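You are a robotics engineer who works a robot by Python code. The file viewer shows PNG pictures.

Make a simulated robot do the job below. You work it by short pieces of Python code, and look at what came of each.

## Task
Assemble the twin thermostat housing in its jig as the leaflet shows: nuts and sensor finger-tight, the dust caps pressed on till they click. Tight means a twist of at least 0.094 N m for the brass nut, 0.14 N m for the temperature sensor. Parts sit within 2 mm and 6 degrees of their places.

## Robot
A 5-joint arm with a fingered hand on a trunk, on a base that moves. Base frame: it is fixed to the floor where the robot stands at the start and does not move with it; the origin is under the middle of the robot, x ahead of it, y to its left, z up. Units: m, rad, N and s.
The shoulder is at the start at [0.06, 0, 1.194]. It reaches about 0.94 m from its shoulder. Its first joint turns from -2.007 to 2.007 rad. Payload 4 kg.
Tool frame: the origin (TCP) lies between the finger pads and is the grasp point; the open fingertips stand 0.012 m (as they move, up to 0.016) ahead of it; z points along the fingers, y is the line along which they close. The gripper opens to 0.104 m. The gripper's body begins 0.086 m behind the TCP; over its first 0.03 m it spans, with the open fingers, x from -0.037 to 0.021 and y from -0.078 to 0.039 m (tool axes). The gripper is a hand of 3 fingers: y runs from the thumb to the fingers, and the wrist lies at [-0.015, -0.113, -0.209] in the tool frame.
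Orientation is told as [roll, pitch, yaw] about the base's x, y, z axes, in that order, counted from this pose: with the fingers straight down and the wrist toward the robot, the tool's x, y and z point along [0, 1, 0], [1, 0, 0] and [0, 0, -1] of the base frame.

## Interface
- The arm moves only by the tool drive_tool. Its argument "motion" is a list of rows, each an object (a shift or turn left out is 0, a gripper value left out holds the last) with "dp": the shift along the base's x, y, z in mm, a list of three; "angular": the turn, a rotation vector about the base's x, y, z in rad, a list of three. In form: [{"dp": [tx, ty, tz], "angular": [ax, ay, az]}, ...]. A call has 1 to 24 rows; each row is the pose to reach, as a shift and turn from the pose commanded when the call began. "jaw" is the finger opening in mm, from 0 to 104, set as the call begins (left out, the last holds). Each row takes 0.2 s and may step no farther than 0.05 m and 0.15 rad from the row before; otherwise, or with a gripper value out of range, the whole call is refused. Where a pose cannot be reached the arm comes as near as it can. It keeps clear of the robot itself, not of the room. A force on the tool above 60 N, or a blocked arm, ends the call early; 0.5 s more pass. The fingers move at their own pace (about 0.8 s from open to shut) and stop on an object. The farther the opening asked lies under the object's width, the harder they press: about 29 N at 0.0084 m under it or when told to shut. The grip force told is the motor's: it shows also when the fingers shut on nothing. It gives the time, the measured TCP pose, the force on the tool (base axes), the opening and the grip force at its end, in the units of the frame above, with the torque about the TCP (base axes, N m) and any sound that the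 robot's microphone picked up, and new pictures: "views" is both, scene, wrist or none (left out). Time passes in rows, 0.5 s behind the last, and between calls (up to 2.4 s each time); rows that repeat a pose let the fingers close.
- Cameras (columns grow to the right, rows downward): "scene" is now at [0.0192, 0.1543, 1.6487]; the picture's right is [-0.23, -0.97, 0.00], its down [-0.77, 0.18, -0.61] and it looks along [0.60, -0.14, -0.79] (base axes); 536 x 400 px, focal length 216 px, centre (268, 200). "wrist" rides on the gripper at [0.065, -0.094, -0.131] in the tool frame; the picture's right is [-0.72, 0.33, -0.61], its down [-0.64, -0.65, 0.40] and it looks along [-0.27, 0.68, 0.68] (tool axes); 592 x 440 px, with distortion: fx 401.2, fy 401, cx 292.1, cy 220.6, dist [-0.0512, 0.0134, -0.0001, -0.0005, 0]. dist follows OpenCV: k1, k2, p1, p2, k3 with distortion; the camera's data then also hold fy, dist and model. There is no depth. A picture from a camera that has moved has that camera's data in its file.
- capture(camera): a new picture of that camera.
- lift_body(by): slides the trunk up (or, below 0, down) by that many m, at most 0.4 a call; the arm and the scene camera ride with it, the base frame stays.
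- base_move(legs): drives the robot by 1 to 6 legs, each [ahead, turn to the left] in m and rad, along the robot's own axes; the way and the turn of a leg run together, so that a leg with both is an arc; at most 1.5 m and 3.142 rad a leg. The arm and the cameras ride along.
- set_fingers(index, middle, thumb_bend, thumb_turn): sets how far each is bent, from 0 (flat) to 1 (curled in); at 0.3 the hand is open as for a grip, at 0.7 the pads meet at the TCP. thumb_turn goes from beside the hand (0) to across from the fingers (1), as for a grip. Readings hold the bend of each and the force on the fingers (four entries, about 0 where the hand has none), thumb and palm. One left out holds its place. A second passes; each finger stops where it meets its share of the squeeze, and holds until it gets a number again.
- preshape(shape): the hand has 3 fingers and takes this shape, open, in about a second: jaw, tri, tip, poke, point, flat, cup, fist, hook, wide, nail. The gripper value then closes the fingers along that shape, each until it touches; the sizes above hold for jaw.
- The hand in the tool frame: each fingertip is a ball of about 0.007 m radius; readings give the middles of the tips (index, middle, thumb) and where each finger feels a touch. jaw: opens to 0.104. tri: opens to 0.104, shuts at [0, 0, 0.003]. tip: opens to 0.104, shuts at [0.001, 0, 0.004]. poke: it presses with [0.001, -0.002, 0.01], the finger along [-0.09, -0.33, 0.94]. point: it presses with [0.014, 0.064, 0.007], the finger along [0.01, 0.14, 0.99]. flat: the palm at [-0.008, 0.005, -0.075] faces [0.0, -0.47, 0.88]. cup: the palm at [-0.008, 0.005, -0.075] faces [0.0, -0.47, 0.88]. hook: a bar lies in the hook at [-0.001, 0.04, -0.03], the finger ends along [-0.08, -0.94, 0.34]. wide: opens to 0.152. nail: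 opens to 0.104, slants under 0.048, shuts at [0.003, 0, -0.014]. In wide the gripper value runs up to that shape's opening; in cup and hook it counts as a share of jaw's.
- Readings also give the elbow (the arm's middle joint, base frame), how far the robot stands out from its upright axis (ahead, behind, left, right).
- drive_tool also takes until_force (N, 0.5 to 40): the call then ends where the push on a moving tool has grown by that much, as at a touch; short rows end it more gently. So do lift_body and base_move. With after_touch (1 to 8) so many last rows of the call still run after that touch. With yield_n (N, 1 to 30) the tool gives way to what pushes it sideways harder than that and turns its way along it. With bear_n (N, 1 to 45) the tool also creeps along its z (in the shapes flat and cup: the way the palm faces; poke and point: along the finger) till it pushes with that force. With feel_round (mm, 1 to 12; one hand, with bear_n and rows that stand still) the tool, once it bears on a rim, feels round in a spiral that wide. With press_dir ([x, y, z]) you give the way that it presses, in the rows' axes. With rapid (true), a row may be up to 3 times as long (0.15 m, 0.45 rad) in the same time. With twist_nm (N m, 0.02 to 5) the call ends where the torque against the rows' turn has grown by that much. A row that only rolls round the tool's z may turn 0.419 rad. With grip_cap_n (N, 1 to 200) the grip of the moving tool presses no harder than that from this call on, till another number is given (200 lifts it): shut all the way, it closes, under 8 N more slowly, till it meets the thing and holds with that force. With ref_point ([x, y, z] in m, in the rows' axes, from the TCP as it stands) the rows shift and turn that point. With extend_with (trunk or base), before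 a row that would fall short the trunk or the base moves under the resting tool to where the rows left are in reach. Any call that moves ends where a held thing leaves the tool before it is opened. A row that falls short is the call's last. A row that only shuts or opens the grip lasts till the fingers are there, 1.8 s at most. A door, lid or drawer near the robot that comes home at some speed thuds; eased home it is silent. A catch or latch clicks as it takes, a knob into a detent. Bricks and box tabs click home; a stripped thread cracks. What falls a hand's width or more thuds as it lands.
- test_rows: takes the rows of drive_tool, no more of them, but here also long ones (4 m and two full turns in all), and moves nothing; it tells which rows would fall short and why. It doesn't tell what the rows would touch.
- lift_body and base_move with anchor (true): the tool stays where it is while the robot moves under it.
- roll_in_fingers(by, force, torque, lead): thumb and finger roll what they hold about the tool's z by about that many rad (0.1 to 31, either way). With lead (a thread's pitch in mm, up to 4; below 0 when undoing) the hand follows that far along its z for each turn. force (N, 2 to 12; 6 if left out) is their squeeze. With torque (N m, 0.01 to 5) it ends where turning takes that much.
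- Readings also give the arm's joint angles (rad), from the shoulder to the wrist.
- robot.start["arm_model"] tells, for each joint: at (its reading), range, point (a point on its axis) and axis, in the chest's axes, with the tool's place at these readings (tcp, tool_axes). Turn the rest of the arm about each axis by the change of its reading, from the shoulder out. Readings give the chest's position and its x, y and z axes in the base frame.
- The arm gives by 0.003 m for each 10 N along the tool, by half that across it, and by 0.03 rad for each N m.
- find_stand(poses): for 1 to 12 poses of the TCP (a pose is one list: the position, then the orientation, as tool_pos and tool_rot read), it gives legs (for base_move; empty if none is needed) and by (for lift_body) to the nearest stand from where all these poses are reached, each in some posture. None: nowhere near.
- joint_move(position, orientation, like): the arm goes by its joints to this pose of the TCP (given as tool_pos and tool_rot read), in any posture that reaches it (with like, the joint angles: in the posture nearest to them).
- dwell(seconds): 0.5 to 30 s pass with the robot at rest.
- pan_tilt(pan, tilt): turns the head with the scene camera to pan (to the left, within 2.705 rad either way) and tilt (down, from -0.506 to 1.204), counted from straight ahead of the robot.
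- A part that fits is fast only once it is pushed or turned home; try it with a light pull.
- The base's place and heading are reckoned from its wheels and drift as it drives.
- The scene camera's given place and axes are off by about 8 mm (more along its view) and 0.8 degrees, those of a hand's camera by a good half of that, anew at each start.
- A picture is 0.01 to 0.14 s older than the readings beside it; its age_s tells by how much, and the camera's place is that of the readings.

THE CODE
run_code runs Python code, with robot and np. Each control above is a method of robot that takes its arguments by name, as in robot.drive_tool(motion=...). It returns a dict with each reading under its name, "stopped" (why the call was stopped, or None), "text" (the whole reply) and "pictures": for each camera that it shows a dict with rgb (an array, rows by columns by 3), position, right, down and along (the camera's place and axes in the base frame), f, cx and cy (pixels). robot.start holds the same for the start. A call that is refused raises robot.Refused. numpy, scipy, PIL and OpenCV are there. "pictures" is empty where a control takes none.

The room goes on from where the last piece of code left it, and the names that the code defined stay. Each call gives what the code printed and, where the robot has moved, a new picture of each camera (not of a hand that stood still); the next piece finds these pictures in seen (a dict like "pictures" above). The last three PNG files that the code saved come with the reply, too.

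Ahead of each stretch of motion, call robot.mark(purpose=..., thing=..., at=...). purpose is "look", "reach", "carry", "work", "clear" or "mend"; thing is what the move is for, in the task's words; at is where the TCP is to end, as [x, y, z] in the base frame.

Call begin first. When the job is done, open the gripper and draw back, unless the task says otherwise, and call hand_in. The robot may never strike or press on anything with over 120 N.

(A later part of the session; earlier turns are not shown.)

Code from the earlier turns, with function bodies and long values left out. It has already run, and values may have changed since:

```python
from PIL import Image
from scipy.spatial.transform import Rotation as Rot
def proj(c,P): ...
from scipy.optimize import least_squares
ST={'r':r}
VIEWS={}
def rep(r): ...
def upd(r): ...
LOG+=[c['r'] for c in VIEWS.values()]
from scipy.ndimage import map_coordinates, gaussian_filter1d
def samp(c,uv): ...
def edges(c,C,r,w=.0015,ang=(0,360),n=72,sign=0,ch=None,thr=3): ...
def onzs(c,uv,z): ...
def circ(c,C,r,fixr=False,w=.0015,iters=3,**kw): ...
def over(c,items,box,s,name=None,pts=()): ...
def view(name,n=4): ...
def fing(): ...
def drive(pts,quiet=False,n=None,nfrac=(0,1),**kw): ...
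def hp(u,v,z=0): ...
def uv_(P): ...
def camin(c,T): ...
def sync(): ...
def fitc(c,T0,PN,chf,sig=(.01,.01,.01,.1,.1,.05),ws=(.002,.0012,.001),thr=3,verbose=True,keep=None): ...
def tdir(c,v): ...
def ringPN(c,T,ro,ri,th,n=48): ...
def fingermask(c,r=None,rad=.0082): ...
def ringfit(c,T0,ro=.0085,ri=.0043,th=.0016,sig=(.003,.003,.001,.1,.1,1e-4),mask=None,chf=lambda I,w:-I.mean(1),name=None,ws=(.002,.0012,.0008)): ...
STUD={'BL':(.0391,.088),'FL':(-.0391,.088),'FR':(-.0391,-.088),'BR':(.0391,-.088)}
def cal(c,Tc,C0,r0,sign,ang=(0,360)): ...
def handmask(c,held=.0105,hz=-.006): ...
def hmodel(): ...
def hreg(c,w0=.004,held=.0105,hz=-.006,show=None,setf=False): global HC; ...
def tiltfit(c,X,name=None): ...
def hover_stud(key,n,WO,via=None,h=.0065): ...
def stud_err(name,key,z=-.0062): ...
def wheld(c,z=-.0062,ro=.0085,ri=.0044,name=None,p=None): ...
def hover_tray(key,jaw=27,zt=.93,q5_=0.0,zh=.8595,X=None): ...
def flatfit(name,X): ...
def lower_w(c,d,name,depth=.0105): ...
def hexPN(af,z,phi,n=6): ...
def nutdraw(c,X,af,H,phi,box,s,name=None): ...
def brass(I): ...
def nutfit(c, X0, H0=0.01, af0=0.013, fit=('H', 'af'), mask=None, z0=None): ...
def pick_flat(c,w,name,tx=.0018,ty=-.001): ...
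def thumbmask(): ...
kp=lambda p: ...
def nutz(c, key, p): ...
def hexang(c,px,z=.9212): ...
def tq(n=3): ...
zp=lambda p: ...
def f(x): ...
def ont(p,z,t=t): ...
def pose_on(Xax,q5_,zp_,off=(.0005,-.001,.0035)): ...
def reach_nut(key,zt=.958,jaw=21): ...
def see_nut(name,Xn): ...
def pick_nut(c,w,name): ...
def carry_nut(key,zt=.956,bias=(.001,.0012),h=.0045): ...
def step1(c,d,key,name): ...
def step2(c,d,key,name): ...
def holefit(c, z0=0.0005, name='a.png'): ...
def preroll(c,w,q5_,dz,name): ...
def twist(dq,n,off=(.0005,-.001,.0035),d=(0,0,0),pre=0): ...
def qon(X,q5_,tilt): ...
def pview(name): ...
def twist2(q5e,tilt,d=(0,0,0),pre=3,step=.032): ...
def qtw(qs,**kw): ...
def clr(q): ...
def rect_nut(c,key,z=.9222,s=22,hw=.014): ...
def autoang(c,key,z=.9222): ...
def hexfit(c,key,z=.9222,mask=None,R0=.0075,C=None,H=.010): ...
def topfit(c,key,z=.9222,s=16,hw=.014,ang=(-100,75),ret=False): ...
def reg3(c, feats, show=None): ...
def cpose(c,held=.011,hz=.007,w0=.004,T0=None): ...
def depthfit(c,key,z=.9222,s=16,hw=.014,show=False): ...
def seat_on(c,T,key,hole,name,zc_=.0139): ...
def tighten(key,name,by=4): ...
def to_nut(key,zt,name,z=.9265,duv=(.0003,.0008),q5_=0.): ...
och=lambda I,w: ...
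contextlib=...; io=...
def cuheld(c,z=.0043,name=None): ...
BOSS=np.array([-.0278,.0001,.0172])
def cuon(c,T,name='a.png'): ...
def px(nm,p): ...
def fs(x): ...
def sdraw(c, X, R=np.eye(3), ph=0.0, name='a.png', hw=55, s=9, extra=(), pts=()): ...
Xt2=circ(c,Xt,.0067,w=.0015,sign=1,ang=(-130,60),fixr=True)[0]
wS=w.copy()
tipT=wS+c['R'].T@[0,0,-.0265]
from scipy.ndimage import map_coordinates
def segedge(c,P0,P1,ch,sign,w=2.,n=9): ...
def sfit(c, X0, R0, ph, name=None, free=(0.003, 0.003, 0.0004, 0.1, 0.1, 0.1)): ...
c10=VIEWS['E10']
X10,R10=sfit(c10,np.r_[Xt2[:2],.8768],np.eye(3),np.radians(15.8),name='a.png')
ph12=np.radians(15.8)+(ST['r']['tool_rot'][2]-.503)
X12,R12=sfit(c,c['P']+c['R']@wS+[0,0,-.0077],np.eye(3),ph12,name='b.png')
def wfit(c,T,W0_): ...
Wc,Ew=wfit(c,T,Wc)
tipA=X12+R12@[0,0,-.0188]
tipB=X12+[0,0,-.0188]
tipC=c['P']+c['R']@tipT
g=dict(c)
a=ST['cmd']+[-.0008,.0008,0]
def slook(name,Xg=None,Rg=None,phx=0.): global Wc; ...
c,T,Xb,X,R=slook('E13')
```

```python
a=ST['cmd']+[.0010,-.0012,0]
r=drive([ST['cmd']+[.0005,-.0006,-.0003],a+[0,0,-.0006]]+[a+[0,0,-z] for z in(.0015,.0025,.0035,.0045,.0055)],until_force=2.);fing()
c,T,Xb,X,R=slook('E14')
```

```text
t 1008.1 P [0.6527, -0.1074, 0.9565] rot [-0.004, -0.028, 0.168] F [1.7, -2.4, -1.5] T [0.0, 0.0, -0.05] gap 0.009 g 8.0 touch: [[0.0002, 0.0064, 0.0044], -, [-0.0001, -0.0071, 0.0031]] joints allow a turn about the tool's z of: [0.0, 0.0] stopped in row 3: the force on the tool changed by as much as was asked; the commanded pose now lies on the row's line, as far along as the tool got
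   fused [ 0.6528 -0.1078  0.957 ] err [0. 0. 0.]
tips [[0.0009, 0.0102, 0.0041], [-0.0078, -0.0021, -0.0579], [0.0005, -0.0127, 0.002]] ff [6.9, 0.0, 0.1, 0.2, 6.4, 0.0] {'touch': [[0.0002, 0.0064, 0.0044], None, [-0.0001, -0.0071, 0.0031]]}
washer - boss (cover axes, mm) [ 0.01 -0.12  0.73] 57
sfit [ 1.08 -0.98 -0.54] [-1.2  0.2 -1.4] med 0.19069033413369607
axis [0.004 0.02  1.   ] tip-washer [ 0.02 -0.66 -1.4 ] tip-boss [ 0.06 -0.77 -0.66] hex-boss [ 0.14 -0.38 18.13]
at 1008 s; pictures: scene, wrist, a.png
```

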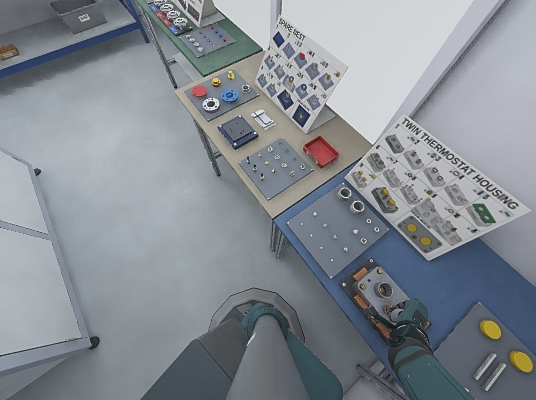

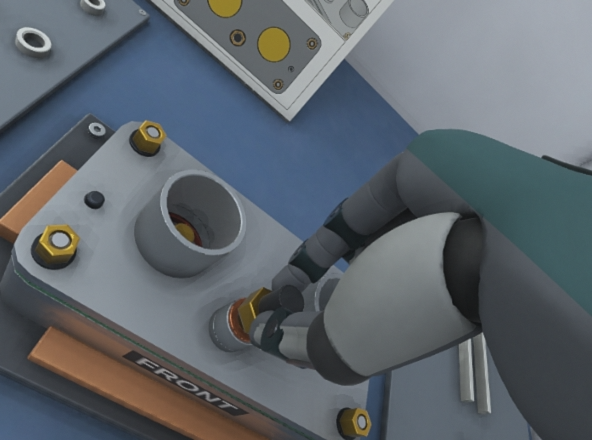

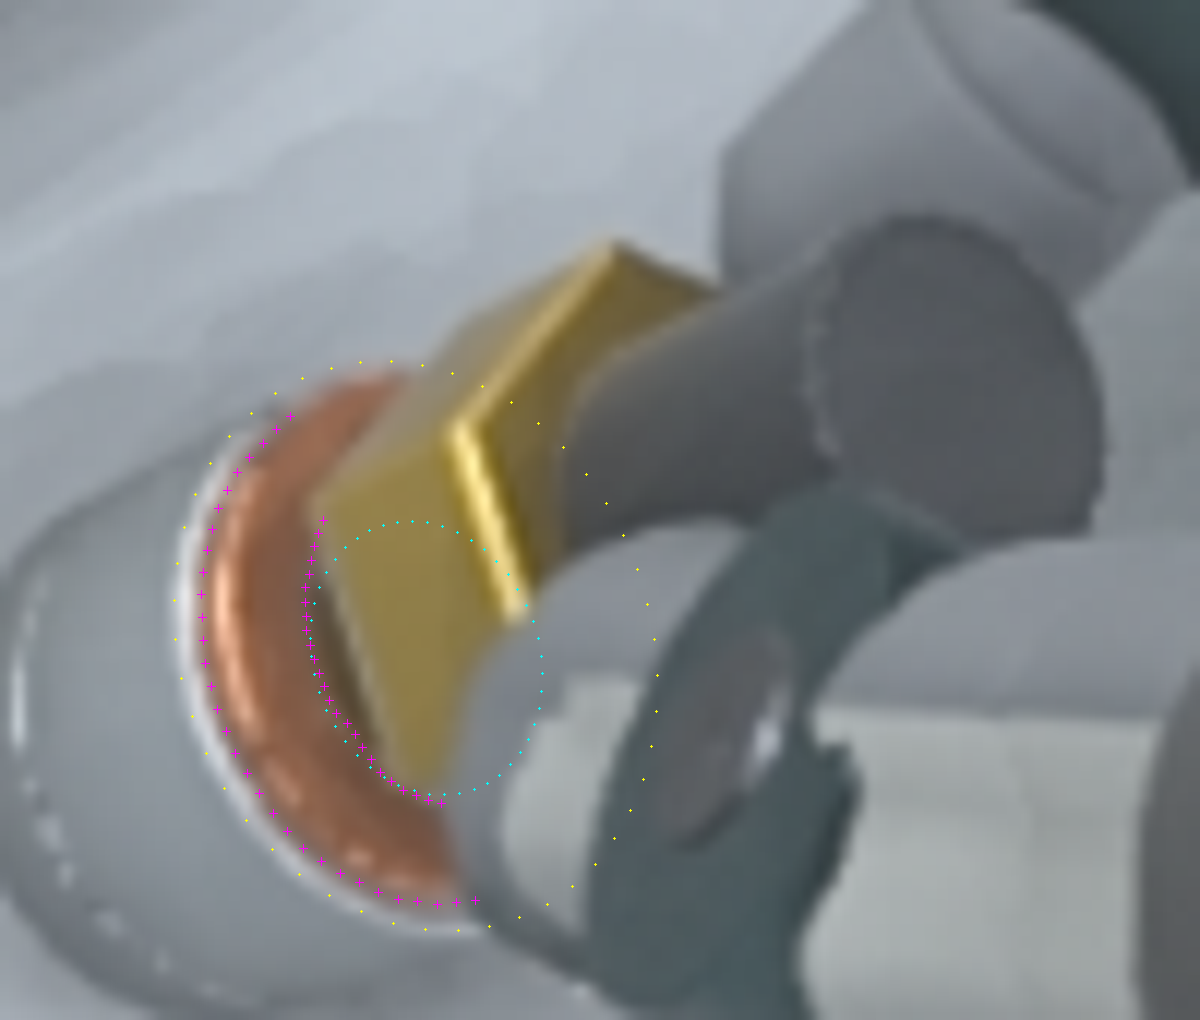

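```python
def axis_in_tool(c,T,zt=.003):
    Xb=T[0]+T[1]@BOSS;p=c['R'].T@(Xb-c['P']);d=c['R'].T@T[1][:,2];return p+d*(zt-p[2])/d[2]
w=axis_in_tool(c,T);w2=c['R'].T@(X+R@[0,0,.0077]-c['P']);print(w.round(4),w2.round(4))
d=tdir(c,[(w[0]+w2[0])/2-.0005,(w[1]+w2[1])/2+.001,0]);print(d)
r=drive([ST['cmd']+d+[0,0,-.0003]]*2,quiet=True);rep(r);fing()
r=upd(robot.roll_in_fingers(by=12,force=8,lead=1.25));rep(r);fing();sync()
c=view('E15',8)
with contextlib.redirect_stdout(io.StringIO()): T,E=cpose(c,held=.016,hz=.012)
Xb=T[0]+T[1]@BOSS;print(axis_in_tool(c,T).round(4),c['P'][2]-Xb[2])
Xt=circ(c,Xb+[0,0,.0312],.0068,w=.002,sign=1,ang=(-130,60),fixr=True)[0]
sdraw(c,Xb+[0,0,.0155],ph=0.,hw=50,s=12)
```

```text
[ 0.0001 -0.0006  0.003 ] [-0.0002 -0.0004  0.0033]
[ 0.0006 -0.0005  0.    ]
t 1008.6 P [0.6528, -0.1075, 0.9564] rot [-0.006, -0.028, 0.168] F [-0.1, -1.1, 0.1] T [0.02, -0.04, 0.03] gap 0.009 g 8.4 touch: [[-0.0008, 0.0056, 0.004], -, [0.0002, -0.007, 0.0033]] joints allow a turn about the tool's z of: [0.0, 0.0]
tips [[0.0009, 0.0102, 0.0041], [-0.0078, -0.0021, -0.0579], [0.0005, -0.0127, 0.002]] ff [6.8, 0.0, 0.1, 0.0, 6.7, 0.0] {'touch': [[-0.0008, 0.0056, 0.004], None, [0.0002, -0.007, 0.0033]]}
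t 1040.8 P [0.6536, -0.1073, 0.9539] rot [-0.006, -0.028, 0.17] F [-0.2, 0.2, 0.1] T [-0.03, -0.03, -0.02] gap 0.0175 g 0.1 fingers rolled: 11.956 strokes: 16
tips [[0.0055, 0.0134, 0.004], [-0.0073, -0.0029, -0.0517], [-0.0058, -0.0146, 0.003]] ff [0.0, 0.0, 0.0, 0.0, 0.0, 0.1] {}
[-0.0002 -0.0015  0.003 ] 0.027236895801814986
box 217 261 12
at 1041 s; pictures: scene, wrist, a.png
```

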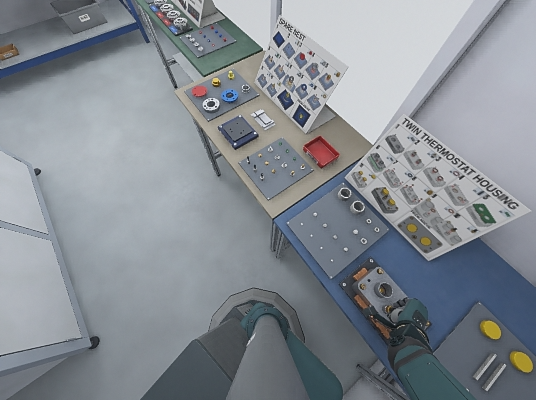

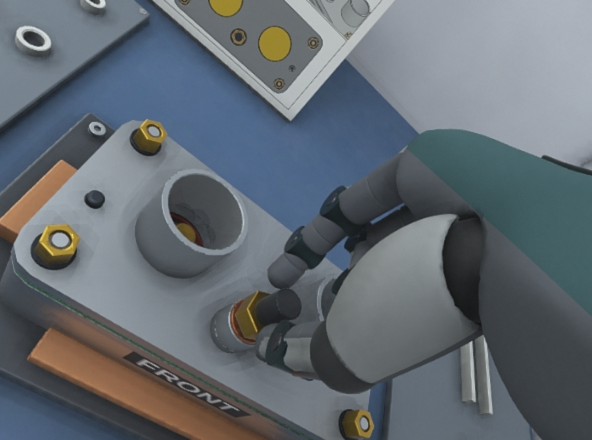

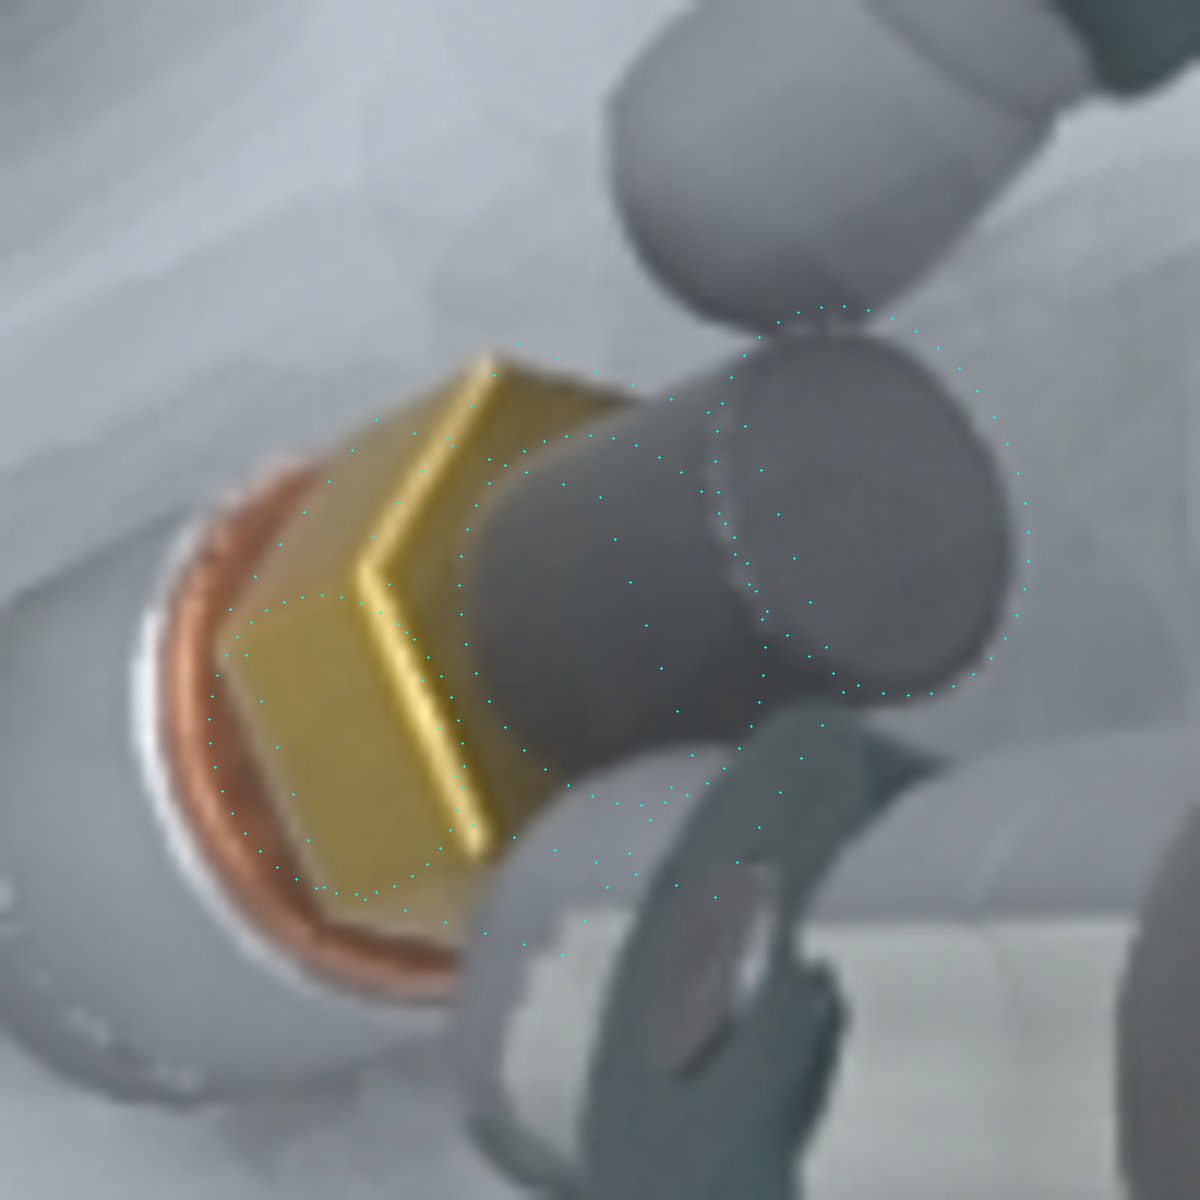

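```python
def hexfit(c,T,h0,name='a.png'):
    # sensor on the boss axis: height of hex top over the boss and corner angle, from the top-edge highlights and plug rim
    Xb=T[0]+T[1]@BOSS;m=fingermask(c,rad=.0075);I=c['rgb'];b=(I[...,0]+I[...,1])/2*np.clip(((I[...,1]-I[...,2])-8)/15,0,1)
    from scipy.ndimage import gaussian_filter
    rid=gaussian_filter(b,.6)-gaussian_filter(b,2.);o=c['position']-Xb;az=np.arctan2(o[1],o[0]);best=[]
    for h in np.arange(h0-.003,h0+.003,.0001):
        for ph in np.radians(np.arange(0,60,1.)):
            V=np.array([[np.cos(ph+k*np.pi/3)*.0107,np.sin(ph+k*np.pi/3)*.0107,h-.0002] for k in range(7)])
            P=np.vstack([np.linspace(V[k],V[k+1],12,endpoint=False) for k in range(6)]);P=P[np.cos(np.arctan2(P[:,1],P[:,0])-az)>.1]
            uv=proj(c,Xb+P);ok=m[uv[:,1].round().astype(int),uv[:,0].round().astype(int)]==0
            best.append((map_coordinates(rid,[uv[ok,1],uv[ok,0]],order=1).sum(),h,ph))
    s,h,ph=max(best);print('hex top over boss',round(h*1000,1),'corner',round(np.degrees(ph)),'score',round(s))
    sdraw(c,Xb+[0,0,h],ph=ph,hw=50,s=11,name=name);return h,ph
def slook2(name,h0,n=8):
    c=view(name,n)
    with contextlib.redirect_stdout(io.StringIO()): T,E=cpose(c,held=.016,hz=.012)
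    Xb=T[0]+T[1]@BOSS;w=axis_in_tool(c,T);print('axis in tool',w.round(4),'balls over boss',round(c['P'][2]-.003-Xb[2],4),'pinch az',round(np.degrees(ST['r']['tool_rot'][2]),1))
    h,ph=hexfit(c,T,h0);return c,T,w,h,ph
h,ph=hexfit(c,T,.0147,'b.png');w=axis_in_tool(c,T)
d=tdir(c,[w[0]-.0003,w[1]+.001,0])+[0,0,-.0025]
r=drive([ST['cmd']+d*.6,ST['cmd']+d],quiet=True);rep(r);fing()
r=upd(robot.roll_in_fingers(by=9,force=9));rep(r);fing()
c,T,w,h,ph=slook2('E16',.0122)
```

```text
hex top over boss 15.0 corner 7 score 731
box 217 262 11
t 1041.3 P [0.6529, -0.1083, 0.9524] rot [-0.006, -0.028, 0.168] F [0.5, -0.9, -0.3] T [-0.01, -0.01, 0.02] gap 0.0203 g 0.0 joints allow a turn about the tool's z of: [0.0, 0.0]
tips [[0.0011, 0.0165, 0.0041], [-0.0095, -0.0046, -0.0469], [0.0001, -0.0173, 0.0032]] ff [0.0, 0.0, 0.0, 0.1, 0.0, 0.1] {}
t 1066.1 P [0.6527, -0.1081, 0.9519] rot [-0.006, -0.028, 0.168] F [-0.5, -0.2, 0.8] T [0.0, -0.02, 0.01] gap 0.0197 g 0.1 mean force: [-0.22, -0.37, 1.11] fingers rolled: 8.203 strokes: 11 stopped: it turns too hard, or the strokes slip, at about 0.10 N m
tips [[-0.0006, 0.0159, 0.0039], [-0.0094, -0.0035, -0.0511], [0.0001, -0.0173, 0.0032]] ff [0.0, 0.1, 0.1, 0.0, 0.0, 0.0] {}
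axis in tool [ 0.0004 -0.0011  0.003 ] balls over boss 0.0216 pinch az 9.6
hex top over boss 12.7 corner 40 score 418
box 216 260 11
at 1066 s; pictures: scene, wrist, b.png, a.png
```

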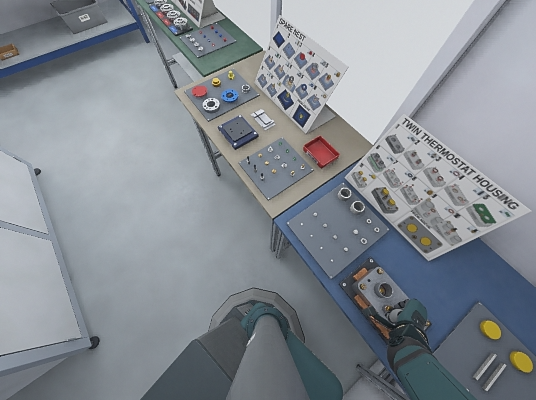

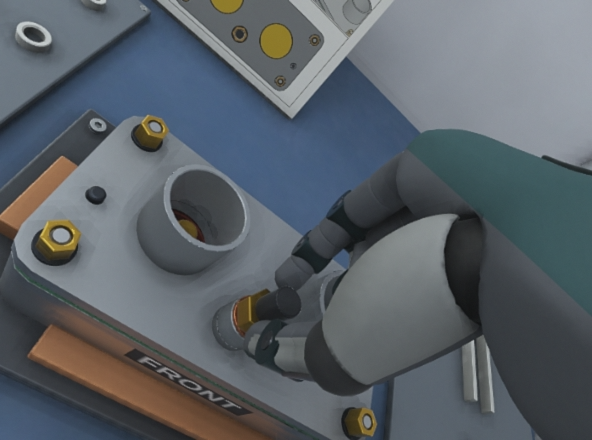

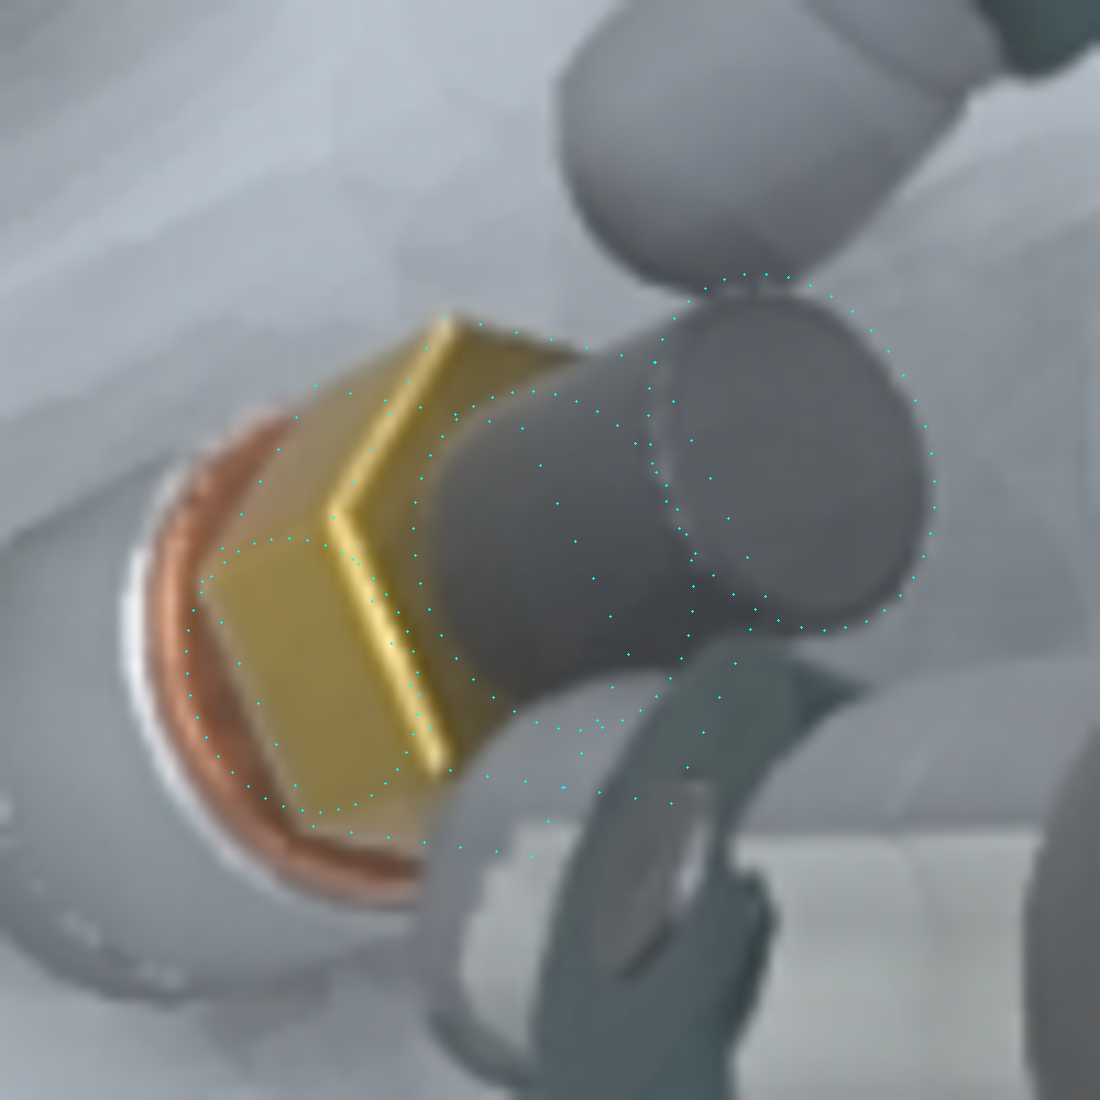

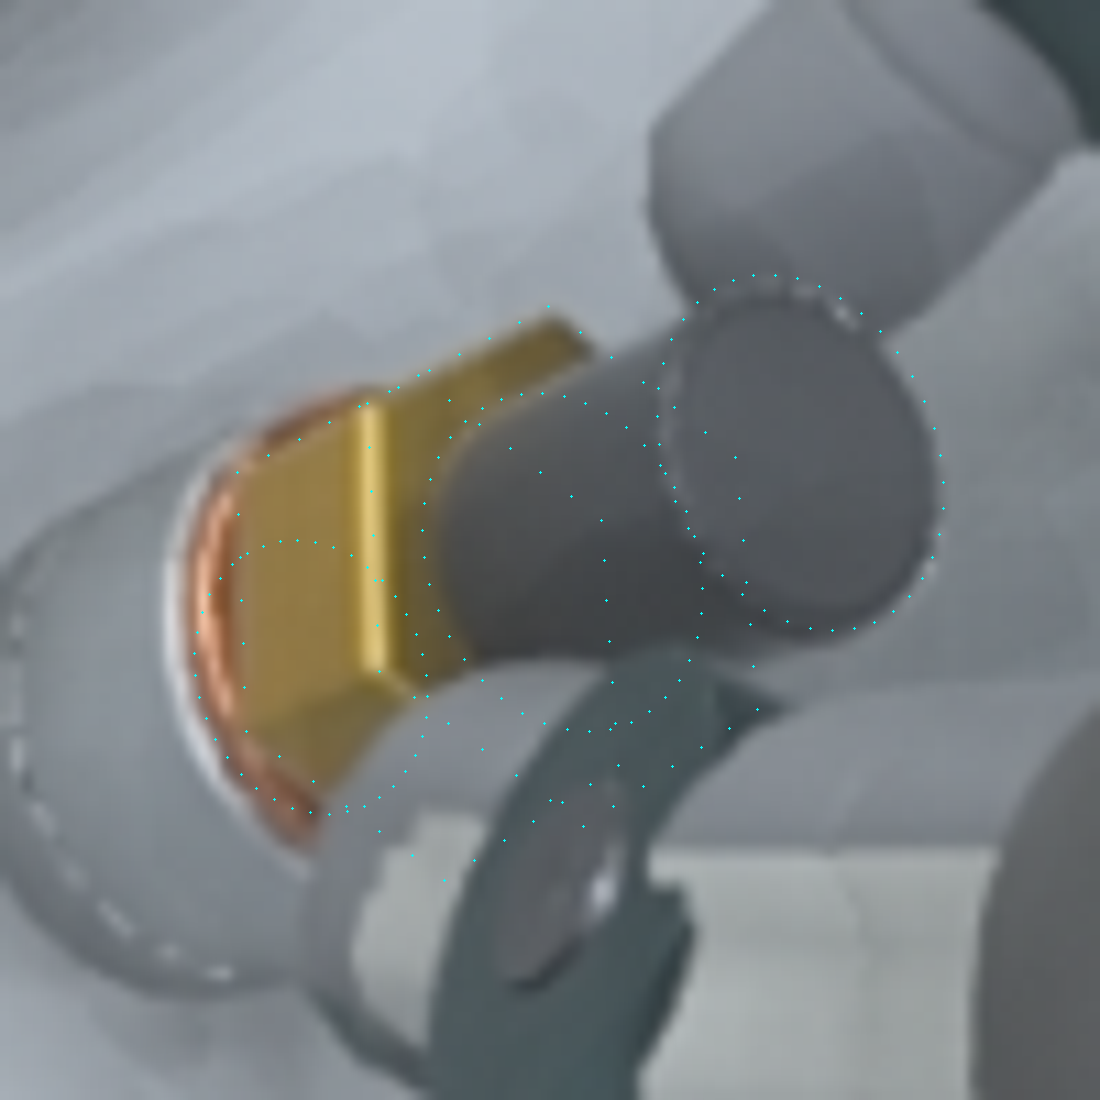

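```python
a=ST['cmd'].copy();d=tdir(c,[w[0]-.0004,w[1]+.001,0])+[0,0,-.0136]
r=drive([a+d*s for s in(.05,.3,.7,1)],jaw=28,quiet=True);rep(r);fing()
c,T,w,h,ph=slook2('E17',.0125)
if abs(w[0]-.0004)<.001 and abs(w[1]+.001)<.001:
    r=upd(robot.roll_in_fingers(by=3,force=12));rep(r);fing()
    c,T,w,h,ph=slook2('E18',.0122)
```

```text
t 1067.5 P [0.6534, -0.108, 0.9362] rot [-0.006, -0.028, 0.168] F [-0.7, 0.0, -0.5] T [0.02, -0.01, 0.03] gap 0.029 g 0.1 joints allow a turn about the tool's z of: [0.0, 0.0]
tips [[-0.0004, 0.0209, 0.0042], [-0.0094, -0.0039, -0.0476], [0.0004, -0.0224, 0.0038]] ff [0.1, 0.0, 0.1, 0.1, 0.0, 0.1] {}
axis in tool [ 0.001  -0.0011  0.003 ] balls over boss 0.0074 pinch az 9.6
hex top over boss 12.6 corner 40 score 517
box 235 250 11
t 1075.0 P [0.6518, -0.1077, 0.9381] rot [-0.006, -0.028, 0.168] F [0.6, 0.1, 0.1] T [0.02, 0.02, -0.01] gap 0.025 g 0.1 mean force: [0.35, 0.33, -0.08] fingers rolled: 0.803 strokes: 2 stopped: it turns too hard, or the strokes slip, at about 0.30 N m
tips [[0.0004, 0.0176, 0.0043], [-0.0086, -0.0033, -0.051], [0.0011, -0.0186, 0.0039]] ff [0.0, 0.1, 0.0, 0.0, 0.0, 0.1] {}
axis in tool [ 0.0011 -0.0008  0.003 ] balls over boss 0.0077 pinch az 9.6
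hex top over boss 12.7 corner 35 score 559
box 235 250 11
at 1075 s; pictures: scene, wrist, a.png
```

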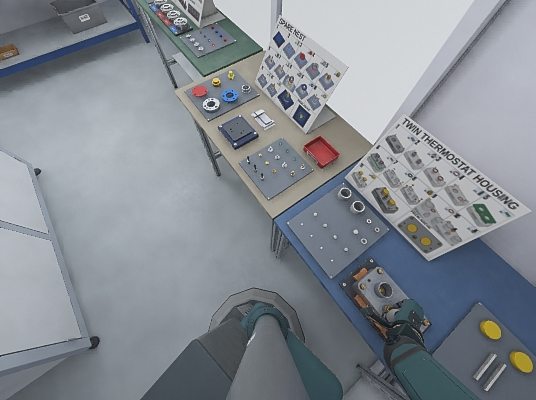

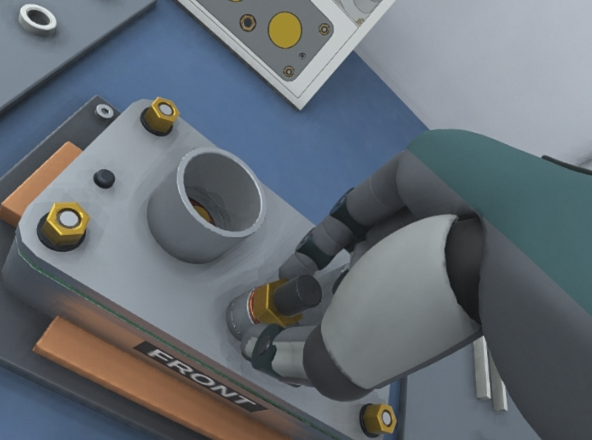

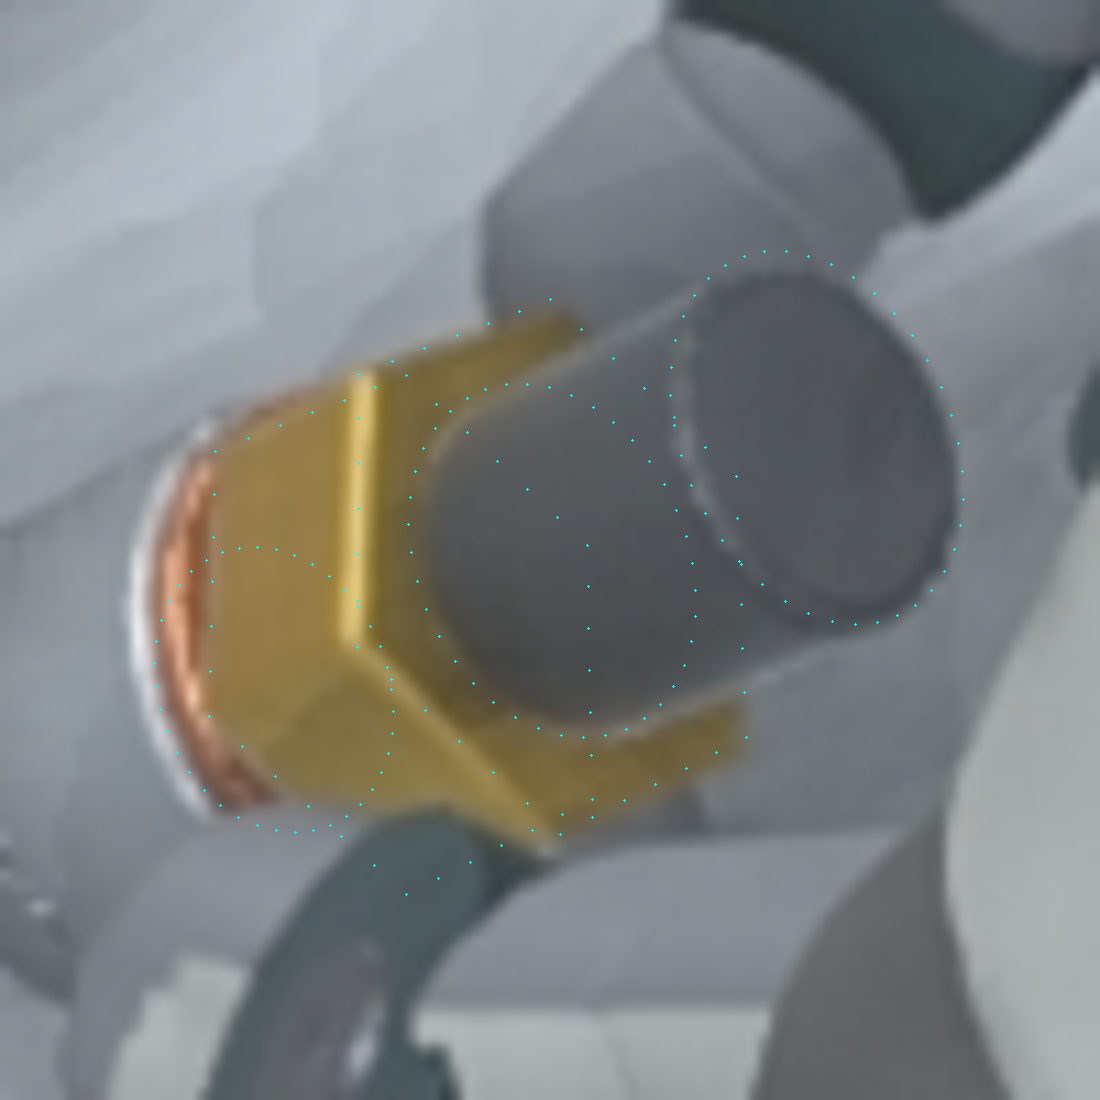

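```python
c8=VIEWS['E8']
with contextlib.redirect_stdout(io.StringIO()): T8,_=cpose(c8,held=.012,hz=.004)
Xb8=T8[0]+T8[1]@BOSS
for ro,ri,th in[(.0104,.00635,.0015),(.0105,.0063,.002),(.0103,.0065,.002),(.0103,.0066,.0025),(.010,.0066,.0025),(.0105,.0065,.0015)]:
    W=(Xb8+T8[1]@[-.0007,.0013,th/2],T8[1]);m=fingermask(c8,rad=.0075)
    PN=ringPN(c8,W,ro,ri,th,n=72);W,E=fitc(c8,W,PN,och,sig=(.003,.003,.00005,.002,.002,1e-4),ws=(.0012,.0008),thr=3,keep=lambda p:not m[int(round(p[1])),int(round(p[0]))]);print(ro,ri,th)
# profile along the view direction through the sensor
Xb=T[0]+T[1]@BOSS
g=dict(c);g['rgb']=255*np.clip(c['rgb']/190,0,1)**.75
a=over(g,[(Xb,.0114,(255,255,0)),(Xb+[0,0,.002],.0105,(0,255,0))],(238,278,288,338),20)
Image.fromarray(a).save('a.png')
for z in(.002,.003):
    n_=np.array([np.cos(ph+np.pi/6+2*np.pi/3-np.pi/3),np.sin(ph+np.pi/6+2*np.pi/3-np.pi/3),0])
    for k in range(6):
        n_=np.array([np.cos(ph+np.pi/6+k*np.pi/3),np.sin(ph+np.pi/6+k*np.pi/3),0])
        if n_@(c['position']-Xb)>.09: print(z,((proj(c,Xb+n_*.0095+[0,0,z])[0]-[238,278]+.5)*20).round())
```

```text
fitc [0.07 0.01 0.01] [-0.04 -0.15 -0.  ] 137 med px 0.171
0.0104 0.00635 0.0015
fitc [-0.11  0.06 -0.03] [ 0.02 -0.05 -0.  ] 137 med px 0.284
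0.0105 0.0063 0.002
fitc [-0.1   0.1  -0.01] [ 0.01 -0.03  0.  ] 137 med px 0.251
0.0103 0.0065 0.002
fitc [-0.25  0.15 -0.05] [0.04 0.02 0.  ] 138 med px 0.3
0.0103 0.0066 0.0025
fitc [-0.29  0.24  0.01] [-0.06 -0.12 -0.  ] 140 med px 0.313
0.01 0.0066 0.0025
fitc [ 0.13 -0.02 -0.05] [0.06 0.05 0.  ] 137 med px 0.196
0.0105 0.0065 0.0015
0.002 [294. 510.]
0.002 [471. 923.]
0.003 [320. 497.]
0.003 [498. 912.]
at 1075 s; pictures: a.png
```

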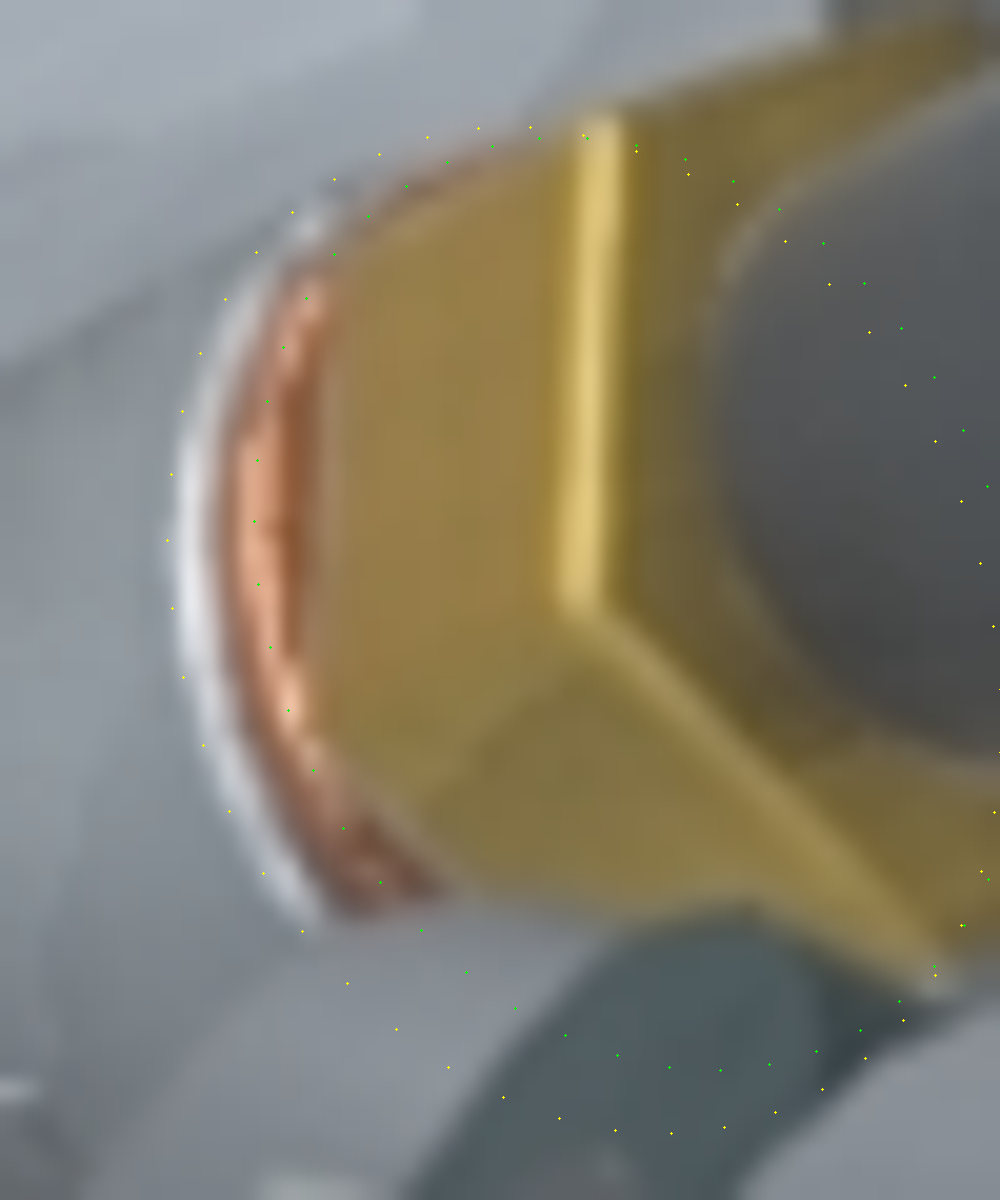

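```python
for nm in ['E5','E8','E12','E15','E18']:
    c_=VIEWS[nm];out=[]
    for k in ['BL','FL','FR']:
        try: out.append((k,topfit(c_,k)))
        except Exception as e: out.append((k,'x'))
    print(nm,c_['r']['clock'],out)
for nm,c_ in VIEWS.items():
    if c_['rgb'].shape[1]!=592: continue
    o=[]
    for uv in((.21,-.245),(.208,-.345)):
        X=hp(*uv,-.025);p=proj(c_,X)[0];d=X-np.array(c_['position'])
        if 10<p[0]<582 and 10<p[1]<430 and d@np.array(c_['along'])>0:
            col=c_['rgb'][int(p[1]),int(p[0])]
            if col[0]>col[2]+40: o.append((p.round().tolist(),round(np.linalg.norm(d),2)))
    if o: print(nm,o,np.round(c_['position'],2))
```

```text
E5 993.0 [('BL', (np.float64(16.1), np.float64(6.69), np.float64(0.124))), ('FL', (np.float64(29.5), np.float64(6.67), np.float64(0.081))), ('FR', (np.float64(59.2), np.float64(7.08), np.float64(0.15)))]
E8 995.8 [('BL', (np.float64(17.6), np.float64(6.58), np.float64(0.152))), ('FL', (np.float64(28.7), np.float64(6.61), np.float64(0.078))), ('FR', (np.float64(59.8), np.float64(6.96), np.float64(0.164)))]
E12 1006.0 [('BL', (np.float64(17.3), np.float64(6.5), np.float64(0.124))), ('FL', (np.float64(30.0), np.float64(6.71), np.float64(0.103))), ('FR', (np.float64(59.0), np.float64(6.92), np.float64(0.173)))]
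E15 1040.8 [('BL', (np.float64(17.4), np.float64(6.52), np.float64(0.129))), ('FL', (np.float64(30.4), np.float64(6.64), np.float64(0.082))), ('FR', (np.float64(59.5), np.float64(6.94), np.float64(0.159)))]
E18 1075.0 [('BL', (np.float64(16.9), np.float64(6.58), np.float64(0.118))), ('FL', (np.float64(30.0), np.float64(6.67), np.float64(0.056))), ('FR', (np.float64(1.4), np.float64(6.97), np.float64(0.155)))]
Q [([405.0, 149.0], np.float64(0.44))] [ 0.62 -0.05  1.06]
R1 [([386.0, 162.0], np.float64(0.45))] [ 0.62 -0.05  1.08]
U1 [([366.0, 113.0], np.float64(0.41))] [ 0.63 -0.09  1.05]
U21 [([368.0, 113.0], np.float64(0.41))] [ 0.63 -0.09  1.05]
U3 [([370.0, 111.0], np.float64(0.41))] [ 0.63 -0.09  1.05]
U4 [([374.0, 108.0], np.float64(0.41))] [ 0.63 -0.09  1.05]
U5 [([342.0, 129.0], np.float64(0.43))] [ 0.63 -0.09  1.09]
U6 [([365.0, 114.0], np.float64(0.41))] [ 0.63 -0.09  1.05]
W1 [([235.0, 106.0], np.float64(0.43)), ([308.0, 130.0], np.float64(0.48))] [ 0.63 -0.16  1.14]
X1 [([243.0, 88.0], np.float64(0.4)), ([300.0, 170.0], np.float64(0.42))] [ 0.62 -0.33  1.11]
X2 [([328.0, 30.0], np.float64(0.36)), ([385.0, 130.0], np.float64(0.38))] [ 0.62 -0.33  1.01]
X3 [([346.0, 14.0], np.float64(0.35)), ([401.0, 119.0], np.float64(0.38))] [ 0.61 -0.33  0.99]
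X4 [([349.0, 11.0], np.float64(0.35)), ([405.0, 117.0], np.float64(0.38))] [ 0.61 -0.33  0.98]
X5 [([331.0, 23.0], np.float64(0.36)), ([387.0, 125.0], np.float64(0.38))] [ 0.61 -0.33  1.  ]
X6 [([332.0, 23.0], np.float64(0.36)), ([388.0, 124.0], np.float64(0.38))] [ 0.61 -0.33  1.  ]
X7 [([405.0, 71.0], np.float64(0.42))] [ 0.58 -0.3   1.01]
X8 [([405.0, 71.0], np.float64(0.42))] [ 0.58 -0.3   1.01]
X9 [([417.0, 61.0], np.float64(0.42))] [ 0.58 -0.3   1.  ]
X11 [([408.0, 68.0], np.float64(0.42))] [ 0.58 -0.3   1.01]
X12 [([274.0, 60.0], np.float64(0.38)), ([355.0, 124.0], np.float64(0.41))] [ 0.62 -0.3   1.07]
Z1 [([267.0, 147.0], np.float64(0.38))] [ 0.65 -0.25  1.12]
Z2 [([205.0, 152.0], np.float64(0.23))] [ 0.8  -0.28  1.05]
Z3 [([229.0, 133.0], np.float64(0.21))] [ 0.8  -0.28  1.02]
Z4 [([229.0, 132.0], np.float64(0.21))] [ 0.8  -0.28  1.02]
Z5 [([219.0, 139.0], np.float64(0.22))] [ 0.8  -0.28  1.03]
Z13 [([280.0, 18.0], np.float64(0.38))] [ 0.64 -0.34  1.06]
Z14 [([339.0, 22.0], np.float64(0.38))] [ 0.62 -0.34  1.02]
Z15 [([308.0, 11.0], np.float64(0.38))] [ 0.63 -0.32  1.03]
Z16 [([191.0, 18.0], np.float64(0.39)), ([274.0, 89.0], np.float64(0.42))] [ 0.57 -0.31  0.98]
Z17 [([193.0, 18.0], np.float64(0.39)), ([276.0, 88.0], np.float64(0.42))] [ 0.57 -0.31  0.98]
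Z18 [([184.0, 29.0], np.float64(0.39)), ([267.0, 97.0], np.float64(0.42))] [ 0.57 -0.31  0.99]
Z20 [([445.0, 385.0], np.float64(0.59))] [ 0.5  -0.08  1.05]
Z21 [([461.0, 370.0], np.float64(0.58))] [ 0.5  -0.08  1.03]
Z22 [([477.0, 364.0], np.float64(0.58))] [ 0.5  -0.08  1.01]
Z23 [([477.0, 361.0], np.float64(0.58))] [ 0.5  -0.08  1.01]
B10 [([349.0, 75.0], np.float64(0.43)), ([409.0, 110.0], np.float64(0.5))] [ 0.6  -0.11  1.05]
B11 [([351.0, 72.0], np.float64(0.43)), ([411.0, 108.0], np.float64(0.5))] [ 0.6  -0.11  1.05]
B12 [([351.0, 72.0], np.float64(0.43)), ([411.0, 108.0], np.float64(0.5))] [ 0.6  -0.11  1.05]
B13 [([356.0, 69.0], np.float64(0.42)), ([416.0, 105.0], np.float64(0.49))] [ 0.6  -0.11  1.04]
B14 [([341.0, 81.0], np.float64(0.43)), ([401.0, 114.0], np.float64(0.5))] [ 0.6  -0.11  1.06]
C12 [([494.0, 112.0], np.float64(0.5)), ([548.0, 115.0], np.float64(0.58))] [0.63 0.05 1.08]
C18 [([465.0, 415.0], np.float64(0.53))] [0.57 0.05 1.04]
C27 [([451.0, 395.0], np.float64(0.57))] [0.49 0.03 1.03]
C29 [([480.0, 390.0], np.float64(0.65))] [0.49 0.04 1.03]
C31 [([433.0, 103.0], np.float64(0.55)), ([483.0, 110.0], np.float64(0.63))] [0.53 0.03 1.06]
C34 [([397.0, 412.0], np.float64(0.58))] [0.47 0.02 1.01]
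C38 [([389.0, 416.0], np.float64(0.58))] [0.47 0.02 1.01]
C39 [([426.0, 381.0], np.float64(0.58))] [0.48 0.03 1.02]
C43 [([338.0, 86.0], np.float64(0.44)), ([398.0, 118.0], np.float64(0.5))] [ 0.6  -0.11  1.07]
C44 [([339.0, 88.0], np.float64(0.44)), ([399.0, 120.0], np.float64(0.5))] [ 0.6  -0.11  1.07]
C45 [([343.0, 85.0], np.float64(0.43)), ([404.0, 118.0], np.float64(0.5))] [ 0.6  -0.11  1.06]
C46 [([346.0, 83.0], np.float64(0.43)), ([406.0, 117.0], np.float64(0.5))] [ 0.6  -0.1   1.06]
C47 [([348.0, 79.0], np.float64(0.43)), ([408.0, 114.0], np.float64(0.5))] [ 0.6  -0.11  1.06]
C48 [([348.0, 78.0], np.float64(0.43)), ([408.0, 113.0], np.float64(0.5))] [ 0.6  -0.11  1.06]
C49 [([349.0, 78.0], np.float64(0.43)), ([409.0, 113.0], np.float64(0.5))] [ 0.6  -0.11  1.06]
C60 [([399.0, 146.0], np.float64(0.44))] [ 0.57 -0.13  1.06]
C61 [([402.0, 144.0], np.float64(0.44))] [ 0.57 -0.13  1.06]
C62 [([402.0, 143.0], np.float64(0.44))] [ 0.57 -0.13  1.06]
C63 [([402.0, 143.0], np.float64(0.44))] [ 0.57 -0.13  1.06]
C65 [([378.0, 115.0], np.float64(0.44))] [ 0.58 -0.13  1.06]
C66 [([341.0, 82.0], np.float64(0.43)), ([412.0, 101.0], np.float64(0.49))] [ 0.59 -0.13  1.07]
C67 [([340.0, 82.0], np.float64(0.43)), ([411.0, 101.0], np.float64(0.49))] [ 0.59 -0.14  1.07]
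at 1075 s; pictures: none, as the robot has not moved
```

```python
names=[n for n in VIEWS if n[0] in 'CDE' and len(n)>1 and 'r' in VIEWS[n] and VIEWS[n]['r']['clock']>560]
for nm in names:
    c_=VIEWS[nm];out=[];m=None
    for k in ['BL','FL','FR','BR']:
        p=proj(c_,hp(*STUD[k],.022))[0]
        if not(20<p[0]<572 and 20<p[1]<425): out.append('      -     ');continue
        try:
            a_,af_,e_=topfit(c_,k);out.append(f'{a_:5.1f}({e_:.2f}) ' if e_<.2 and 6.2<af_<7.2 else '      ?     ')
        except Exception as e: out.append('      x     ')
    print(f"{nm:5s}{c_['r']['clock']:7.1f}",*out,uv_(c_['P'])[:2].round(3))
for l in LOG:
    if 'fingers rolled' in l['text'] and l['clock']>400: print(l['clock'],uv_(np.array(l['tool_pos'])).round(3),[x for x in l['text'].split('\n') if x.startswith(('fingers rolled','strokes','stopped'))])
```

```text
C26    584.0   5.6(0.17)    7.7(0.14)        ?            ?      [-0.038  0.087]
C27    586.7       ?        8.2(0.10)        -            -      [-0.038  0.089]
C28    593.0  13.4(0.12)        ?            ?            ?      [-0.038  0.087]
C29    595.3       ?        1.0(0.15)        -            ?      [-0.039  0.09 ]
C30    601.7  11.5(0.07)        ?            ?            ?      [-0.039  0.088]
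C31    608.4  10.3(0.14)        ?            ?            ?      [-0.04   0.088]
C32    612.7  11.7(0.15)   22.5(0.07)        ?            ?      [-0.039  0.088]
C33    620.7  13.2(0.16)   16.6(0.12)        ?            ?      [-0.039  0.088]
C34    623.4       ?            ?            -            -      [-0.04  0.09]
C35    630.0  15.3(0.13)        ?            -            ?      [-0.034  0.091]
C36    632.7       ?            ?            -            ?      [-0.032  0.09 ]
C37    635.3       ?            ?            -            -      [-0.048  0.089]
C38    637.1       ?            ?            -            -      [-0.039  0.089]
C39    642.8       ?            ?            -            ?      [-0.038  0.089]
C40    644.6  21.4(0.06)   20.2(0.10)        ?            ?      [-0.038  0.088]
D0     644.6  20.7(0.06)   20.0(0.11)        ?            ?      [-0.038  0.088]
D1     664.6  20.6(0.05)   21.8(0.14)        ?            ?      [-0.039  0.087]
D2     665.2       ?       19.9(0.12)        ?            ?      [-0.039  0.088]
D3     674.1       ?       23.6(0.10)        ?            ?      [-0.04   0.088]
D4     681.3       ?       16.0(0.10)        ?            ?      [-0.039  0.087]
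D5     701.3  23.1(0.15)   15.9(0.12)        ?            ?      [-0.039  0.088]
C41    704.8       -            -            -            -      [-0.013  0.383]
C42a   708.1       -            -            -            -      [-0.015  0.386]
C42b   709.1       -            -            -            -      [-0.016  0.386]
C43    713.5       -            -            ?            ?      [-0.04  -0.091]
C44    714.0       -            -            ?            ?      [-0.038 -0.089]
C45    716.0       -            -        8.4(0.20)        ?      [-0.038 -0.089]
C46    721.4       -            -       19.7(0.16)        ?      [-0.037 -0.089]
C47    762.8       -            -       52.2(0.09)        ?      [-0.039 -0.089]
C48    805.6       -            -            ?            ?      [-0.039 -0.09 ]
C49    812.8       -            -       22.5(0.15)        ?      [-0.039 -0.089]
C50    818.8       -            -            -            -      [0.058 0.231]
C51    820.2       -            -            -            -      [0.058 0.234]
C52a   823.7       -            -            -            -      [0.058 0.234]
C52b   824.7       -            -            -            -      [0.058 0.234]
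C53    828.2       -            -            -            ?      [ 0.037 -0.09 ]
C54    828.9       -            -            -            ?      [ 0.041 -0.089]
C55    830.5       -            -            -            ?      [ 0.039 -0.09 ]
C56    833.2       -            -            -       28.8(0.11)  [ 0.041 -0.089]
C57    883.6       -            -            -        9.2(0.08)  [ 0.04  -0.088]
C58    894.4       -            -            -       20.9(0.12)  [ 0.04  -0.089]
C59    901.8       -            -            -       18.5(0.09)  [ 0.04  -0.089]
C60    905.0       -            -       19.6(0.11)   22.2(0.07)  [-0.038 -0.088]
C61    905.7       -            -       19.2(0.15)   21.5(0.10)  [-0.038 -0.088]
C62    913.0       -            -        4.1(0.13)   20.1(0.07)  [-0.039 -0.088]
C63    930.6       -            -       55.2(0.13)   22.5(0.14)  [-0.038 -0.088]
C64    931.9       -            -       45.1(0.10)        ?      [-0.039 -0.087]
C65    938.0       -            -            ?       22.2(0.14)  [-0.038 -0.088]
C66    940.7       -            -       58.0(0.10)   27.6(0.16)  [-0.04  -0.089]
C67    952.8       -            -       54.6(0.08)   30.8(0.14)  [-0.041 -0.09 ]
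C68    955.8       ?       17.0(0.09)        -            ?      [-0.037  0.09 ]
C69    963.8       ?       31.1(0.10)        -            ?      [-0.038  0.088]
C70    971.3       ?       23.5(0.10)        -            ?      [-0.038  0.089]
C71    973.7  23.7(0.09)        -            -            -      [0.041 0.09 ]
C72    983.8  14.8(0.08)        -            -            -      [0.04  0.087]
E1     986.2       -            -            -            -      [0.095 0.226]
E2     987.0       -            -            -            -      [0.095 0.226]
E3     988.7       -            -            -            -      [0.094 0.226]
E4     989.7       -            -            -            -      [0.094 0.226]
E5     993.0  16.1(0.12)   29.5(0.08)   59.2(0.15)        ?      [-0.026  0.001]
E6     993.9  15.1(0.13)   28.9(0.08)    0.8(0.16)        ?      [-0.026  0.001]
E7     994.4  15.1(0.12)   28.8(0.07)   58.0(0.18)        ?      [-0.027  0.002]
E8     995.8  17.6(0.15)   28.7(0.08)   59.8(0.16)        ?      [-0.027  0.002]
E9     999.1       -            -            -            -      [0.098 0.184]
E10    999.7       -            -            -            -      [0.096 0.183]
E11   1003.0       -            -            -            -      [0.094 0.183]
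E12   1006.0  17.3(0.12)   30.0(0.10)   59.0(0.17)        ?      [-0.027  0.001]
E13   1007.0  18.4(0.13)   29.8(0.09)   59.6(0.17)        ?      [-0.027  0.003]
E14   1008.1  17.3(0.12)   29.5(0.10)   58.5(0.17)        ?      [-0.027  0.001]
E15   1040.8  17.4(0.13)   30.4(0.08)   59.5(0.16)        ?      [-0.026  0.001]
E16   1066.1  16.5(0.13)   29.7(0.10)   59.0(0.15)        ?      [-0.026  0.   ]
E17   1067.5  16.9(0.12)   29.3(0.09)    1.3(0.16)        ?      [-0.026  0.001]
E18   1075.0  16.9(0.12)   30.0(0.06)    1.4(0.15)        ?      [-0.027  0.001]
Traceback (most recent call last):
  File "code337", line 12, in <module>
    if 'fingers rolled' in l['text'] and l['clock']>400: print(l['clock'],uv_(np.array(l['tool_pos'])).round(3),[x for x in l['text'].split('\n') if x.startswith(('fingers rolled','strokes','stopped'))])
                           ~^^^^^^^^
KeyError: 'text'
at 1075 s; pictures: none, as the robot has not moved
```

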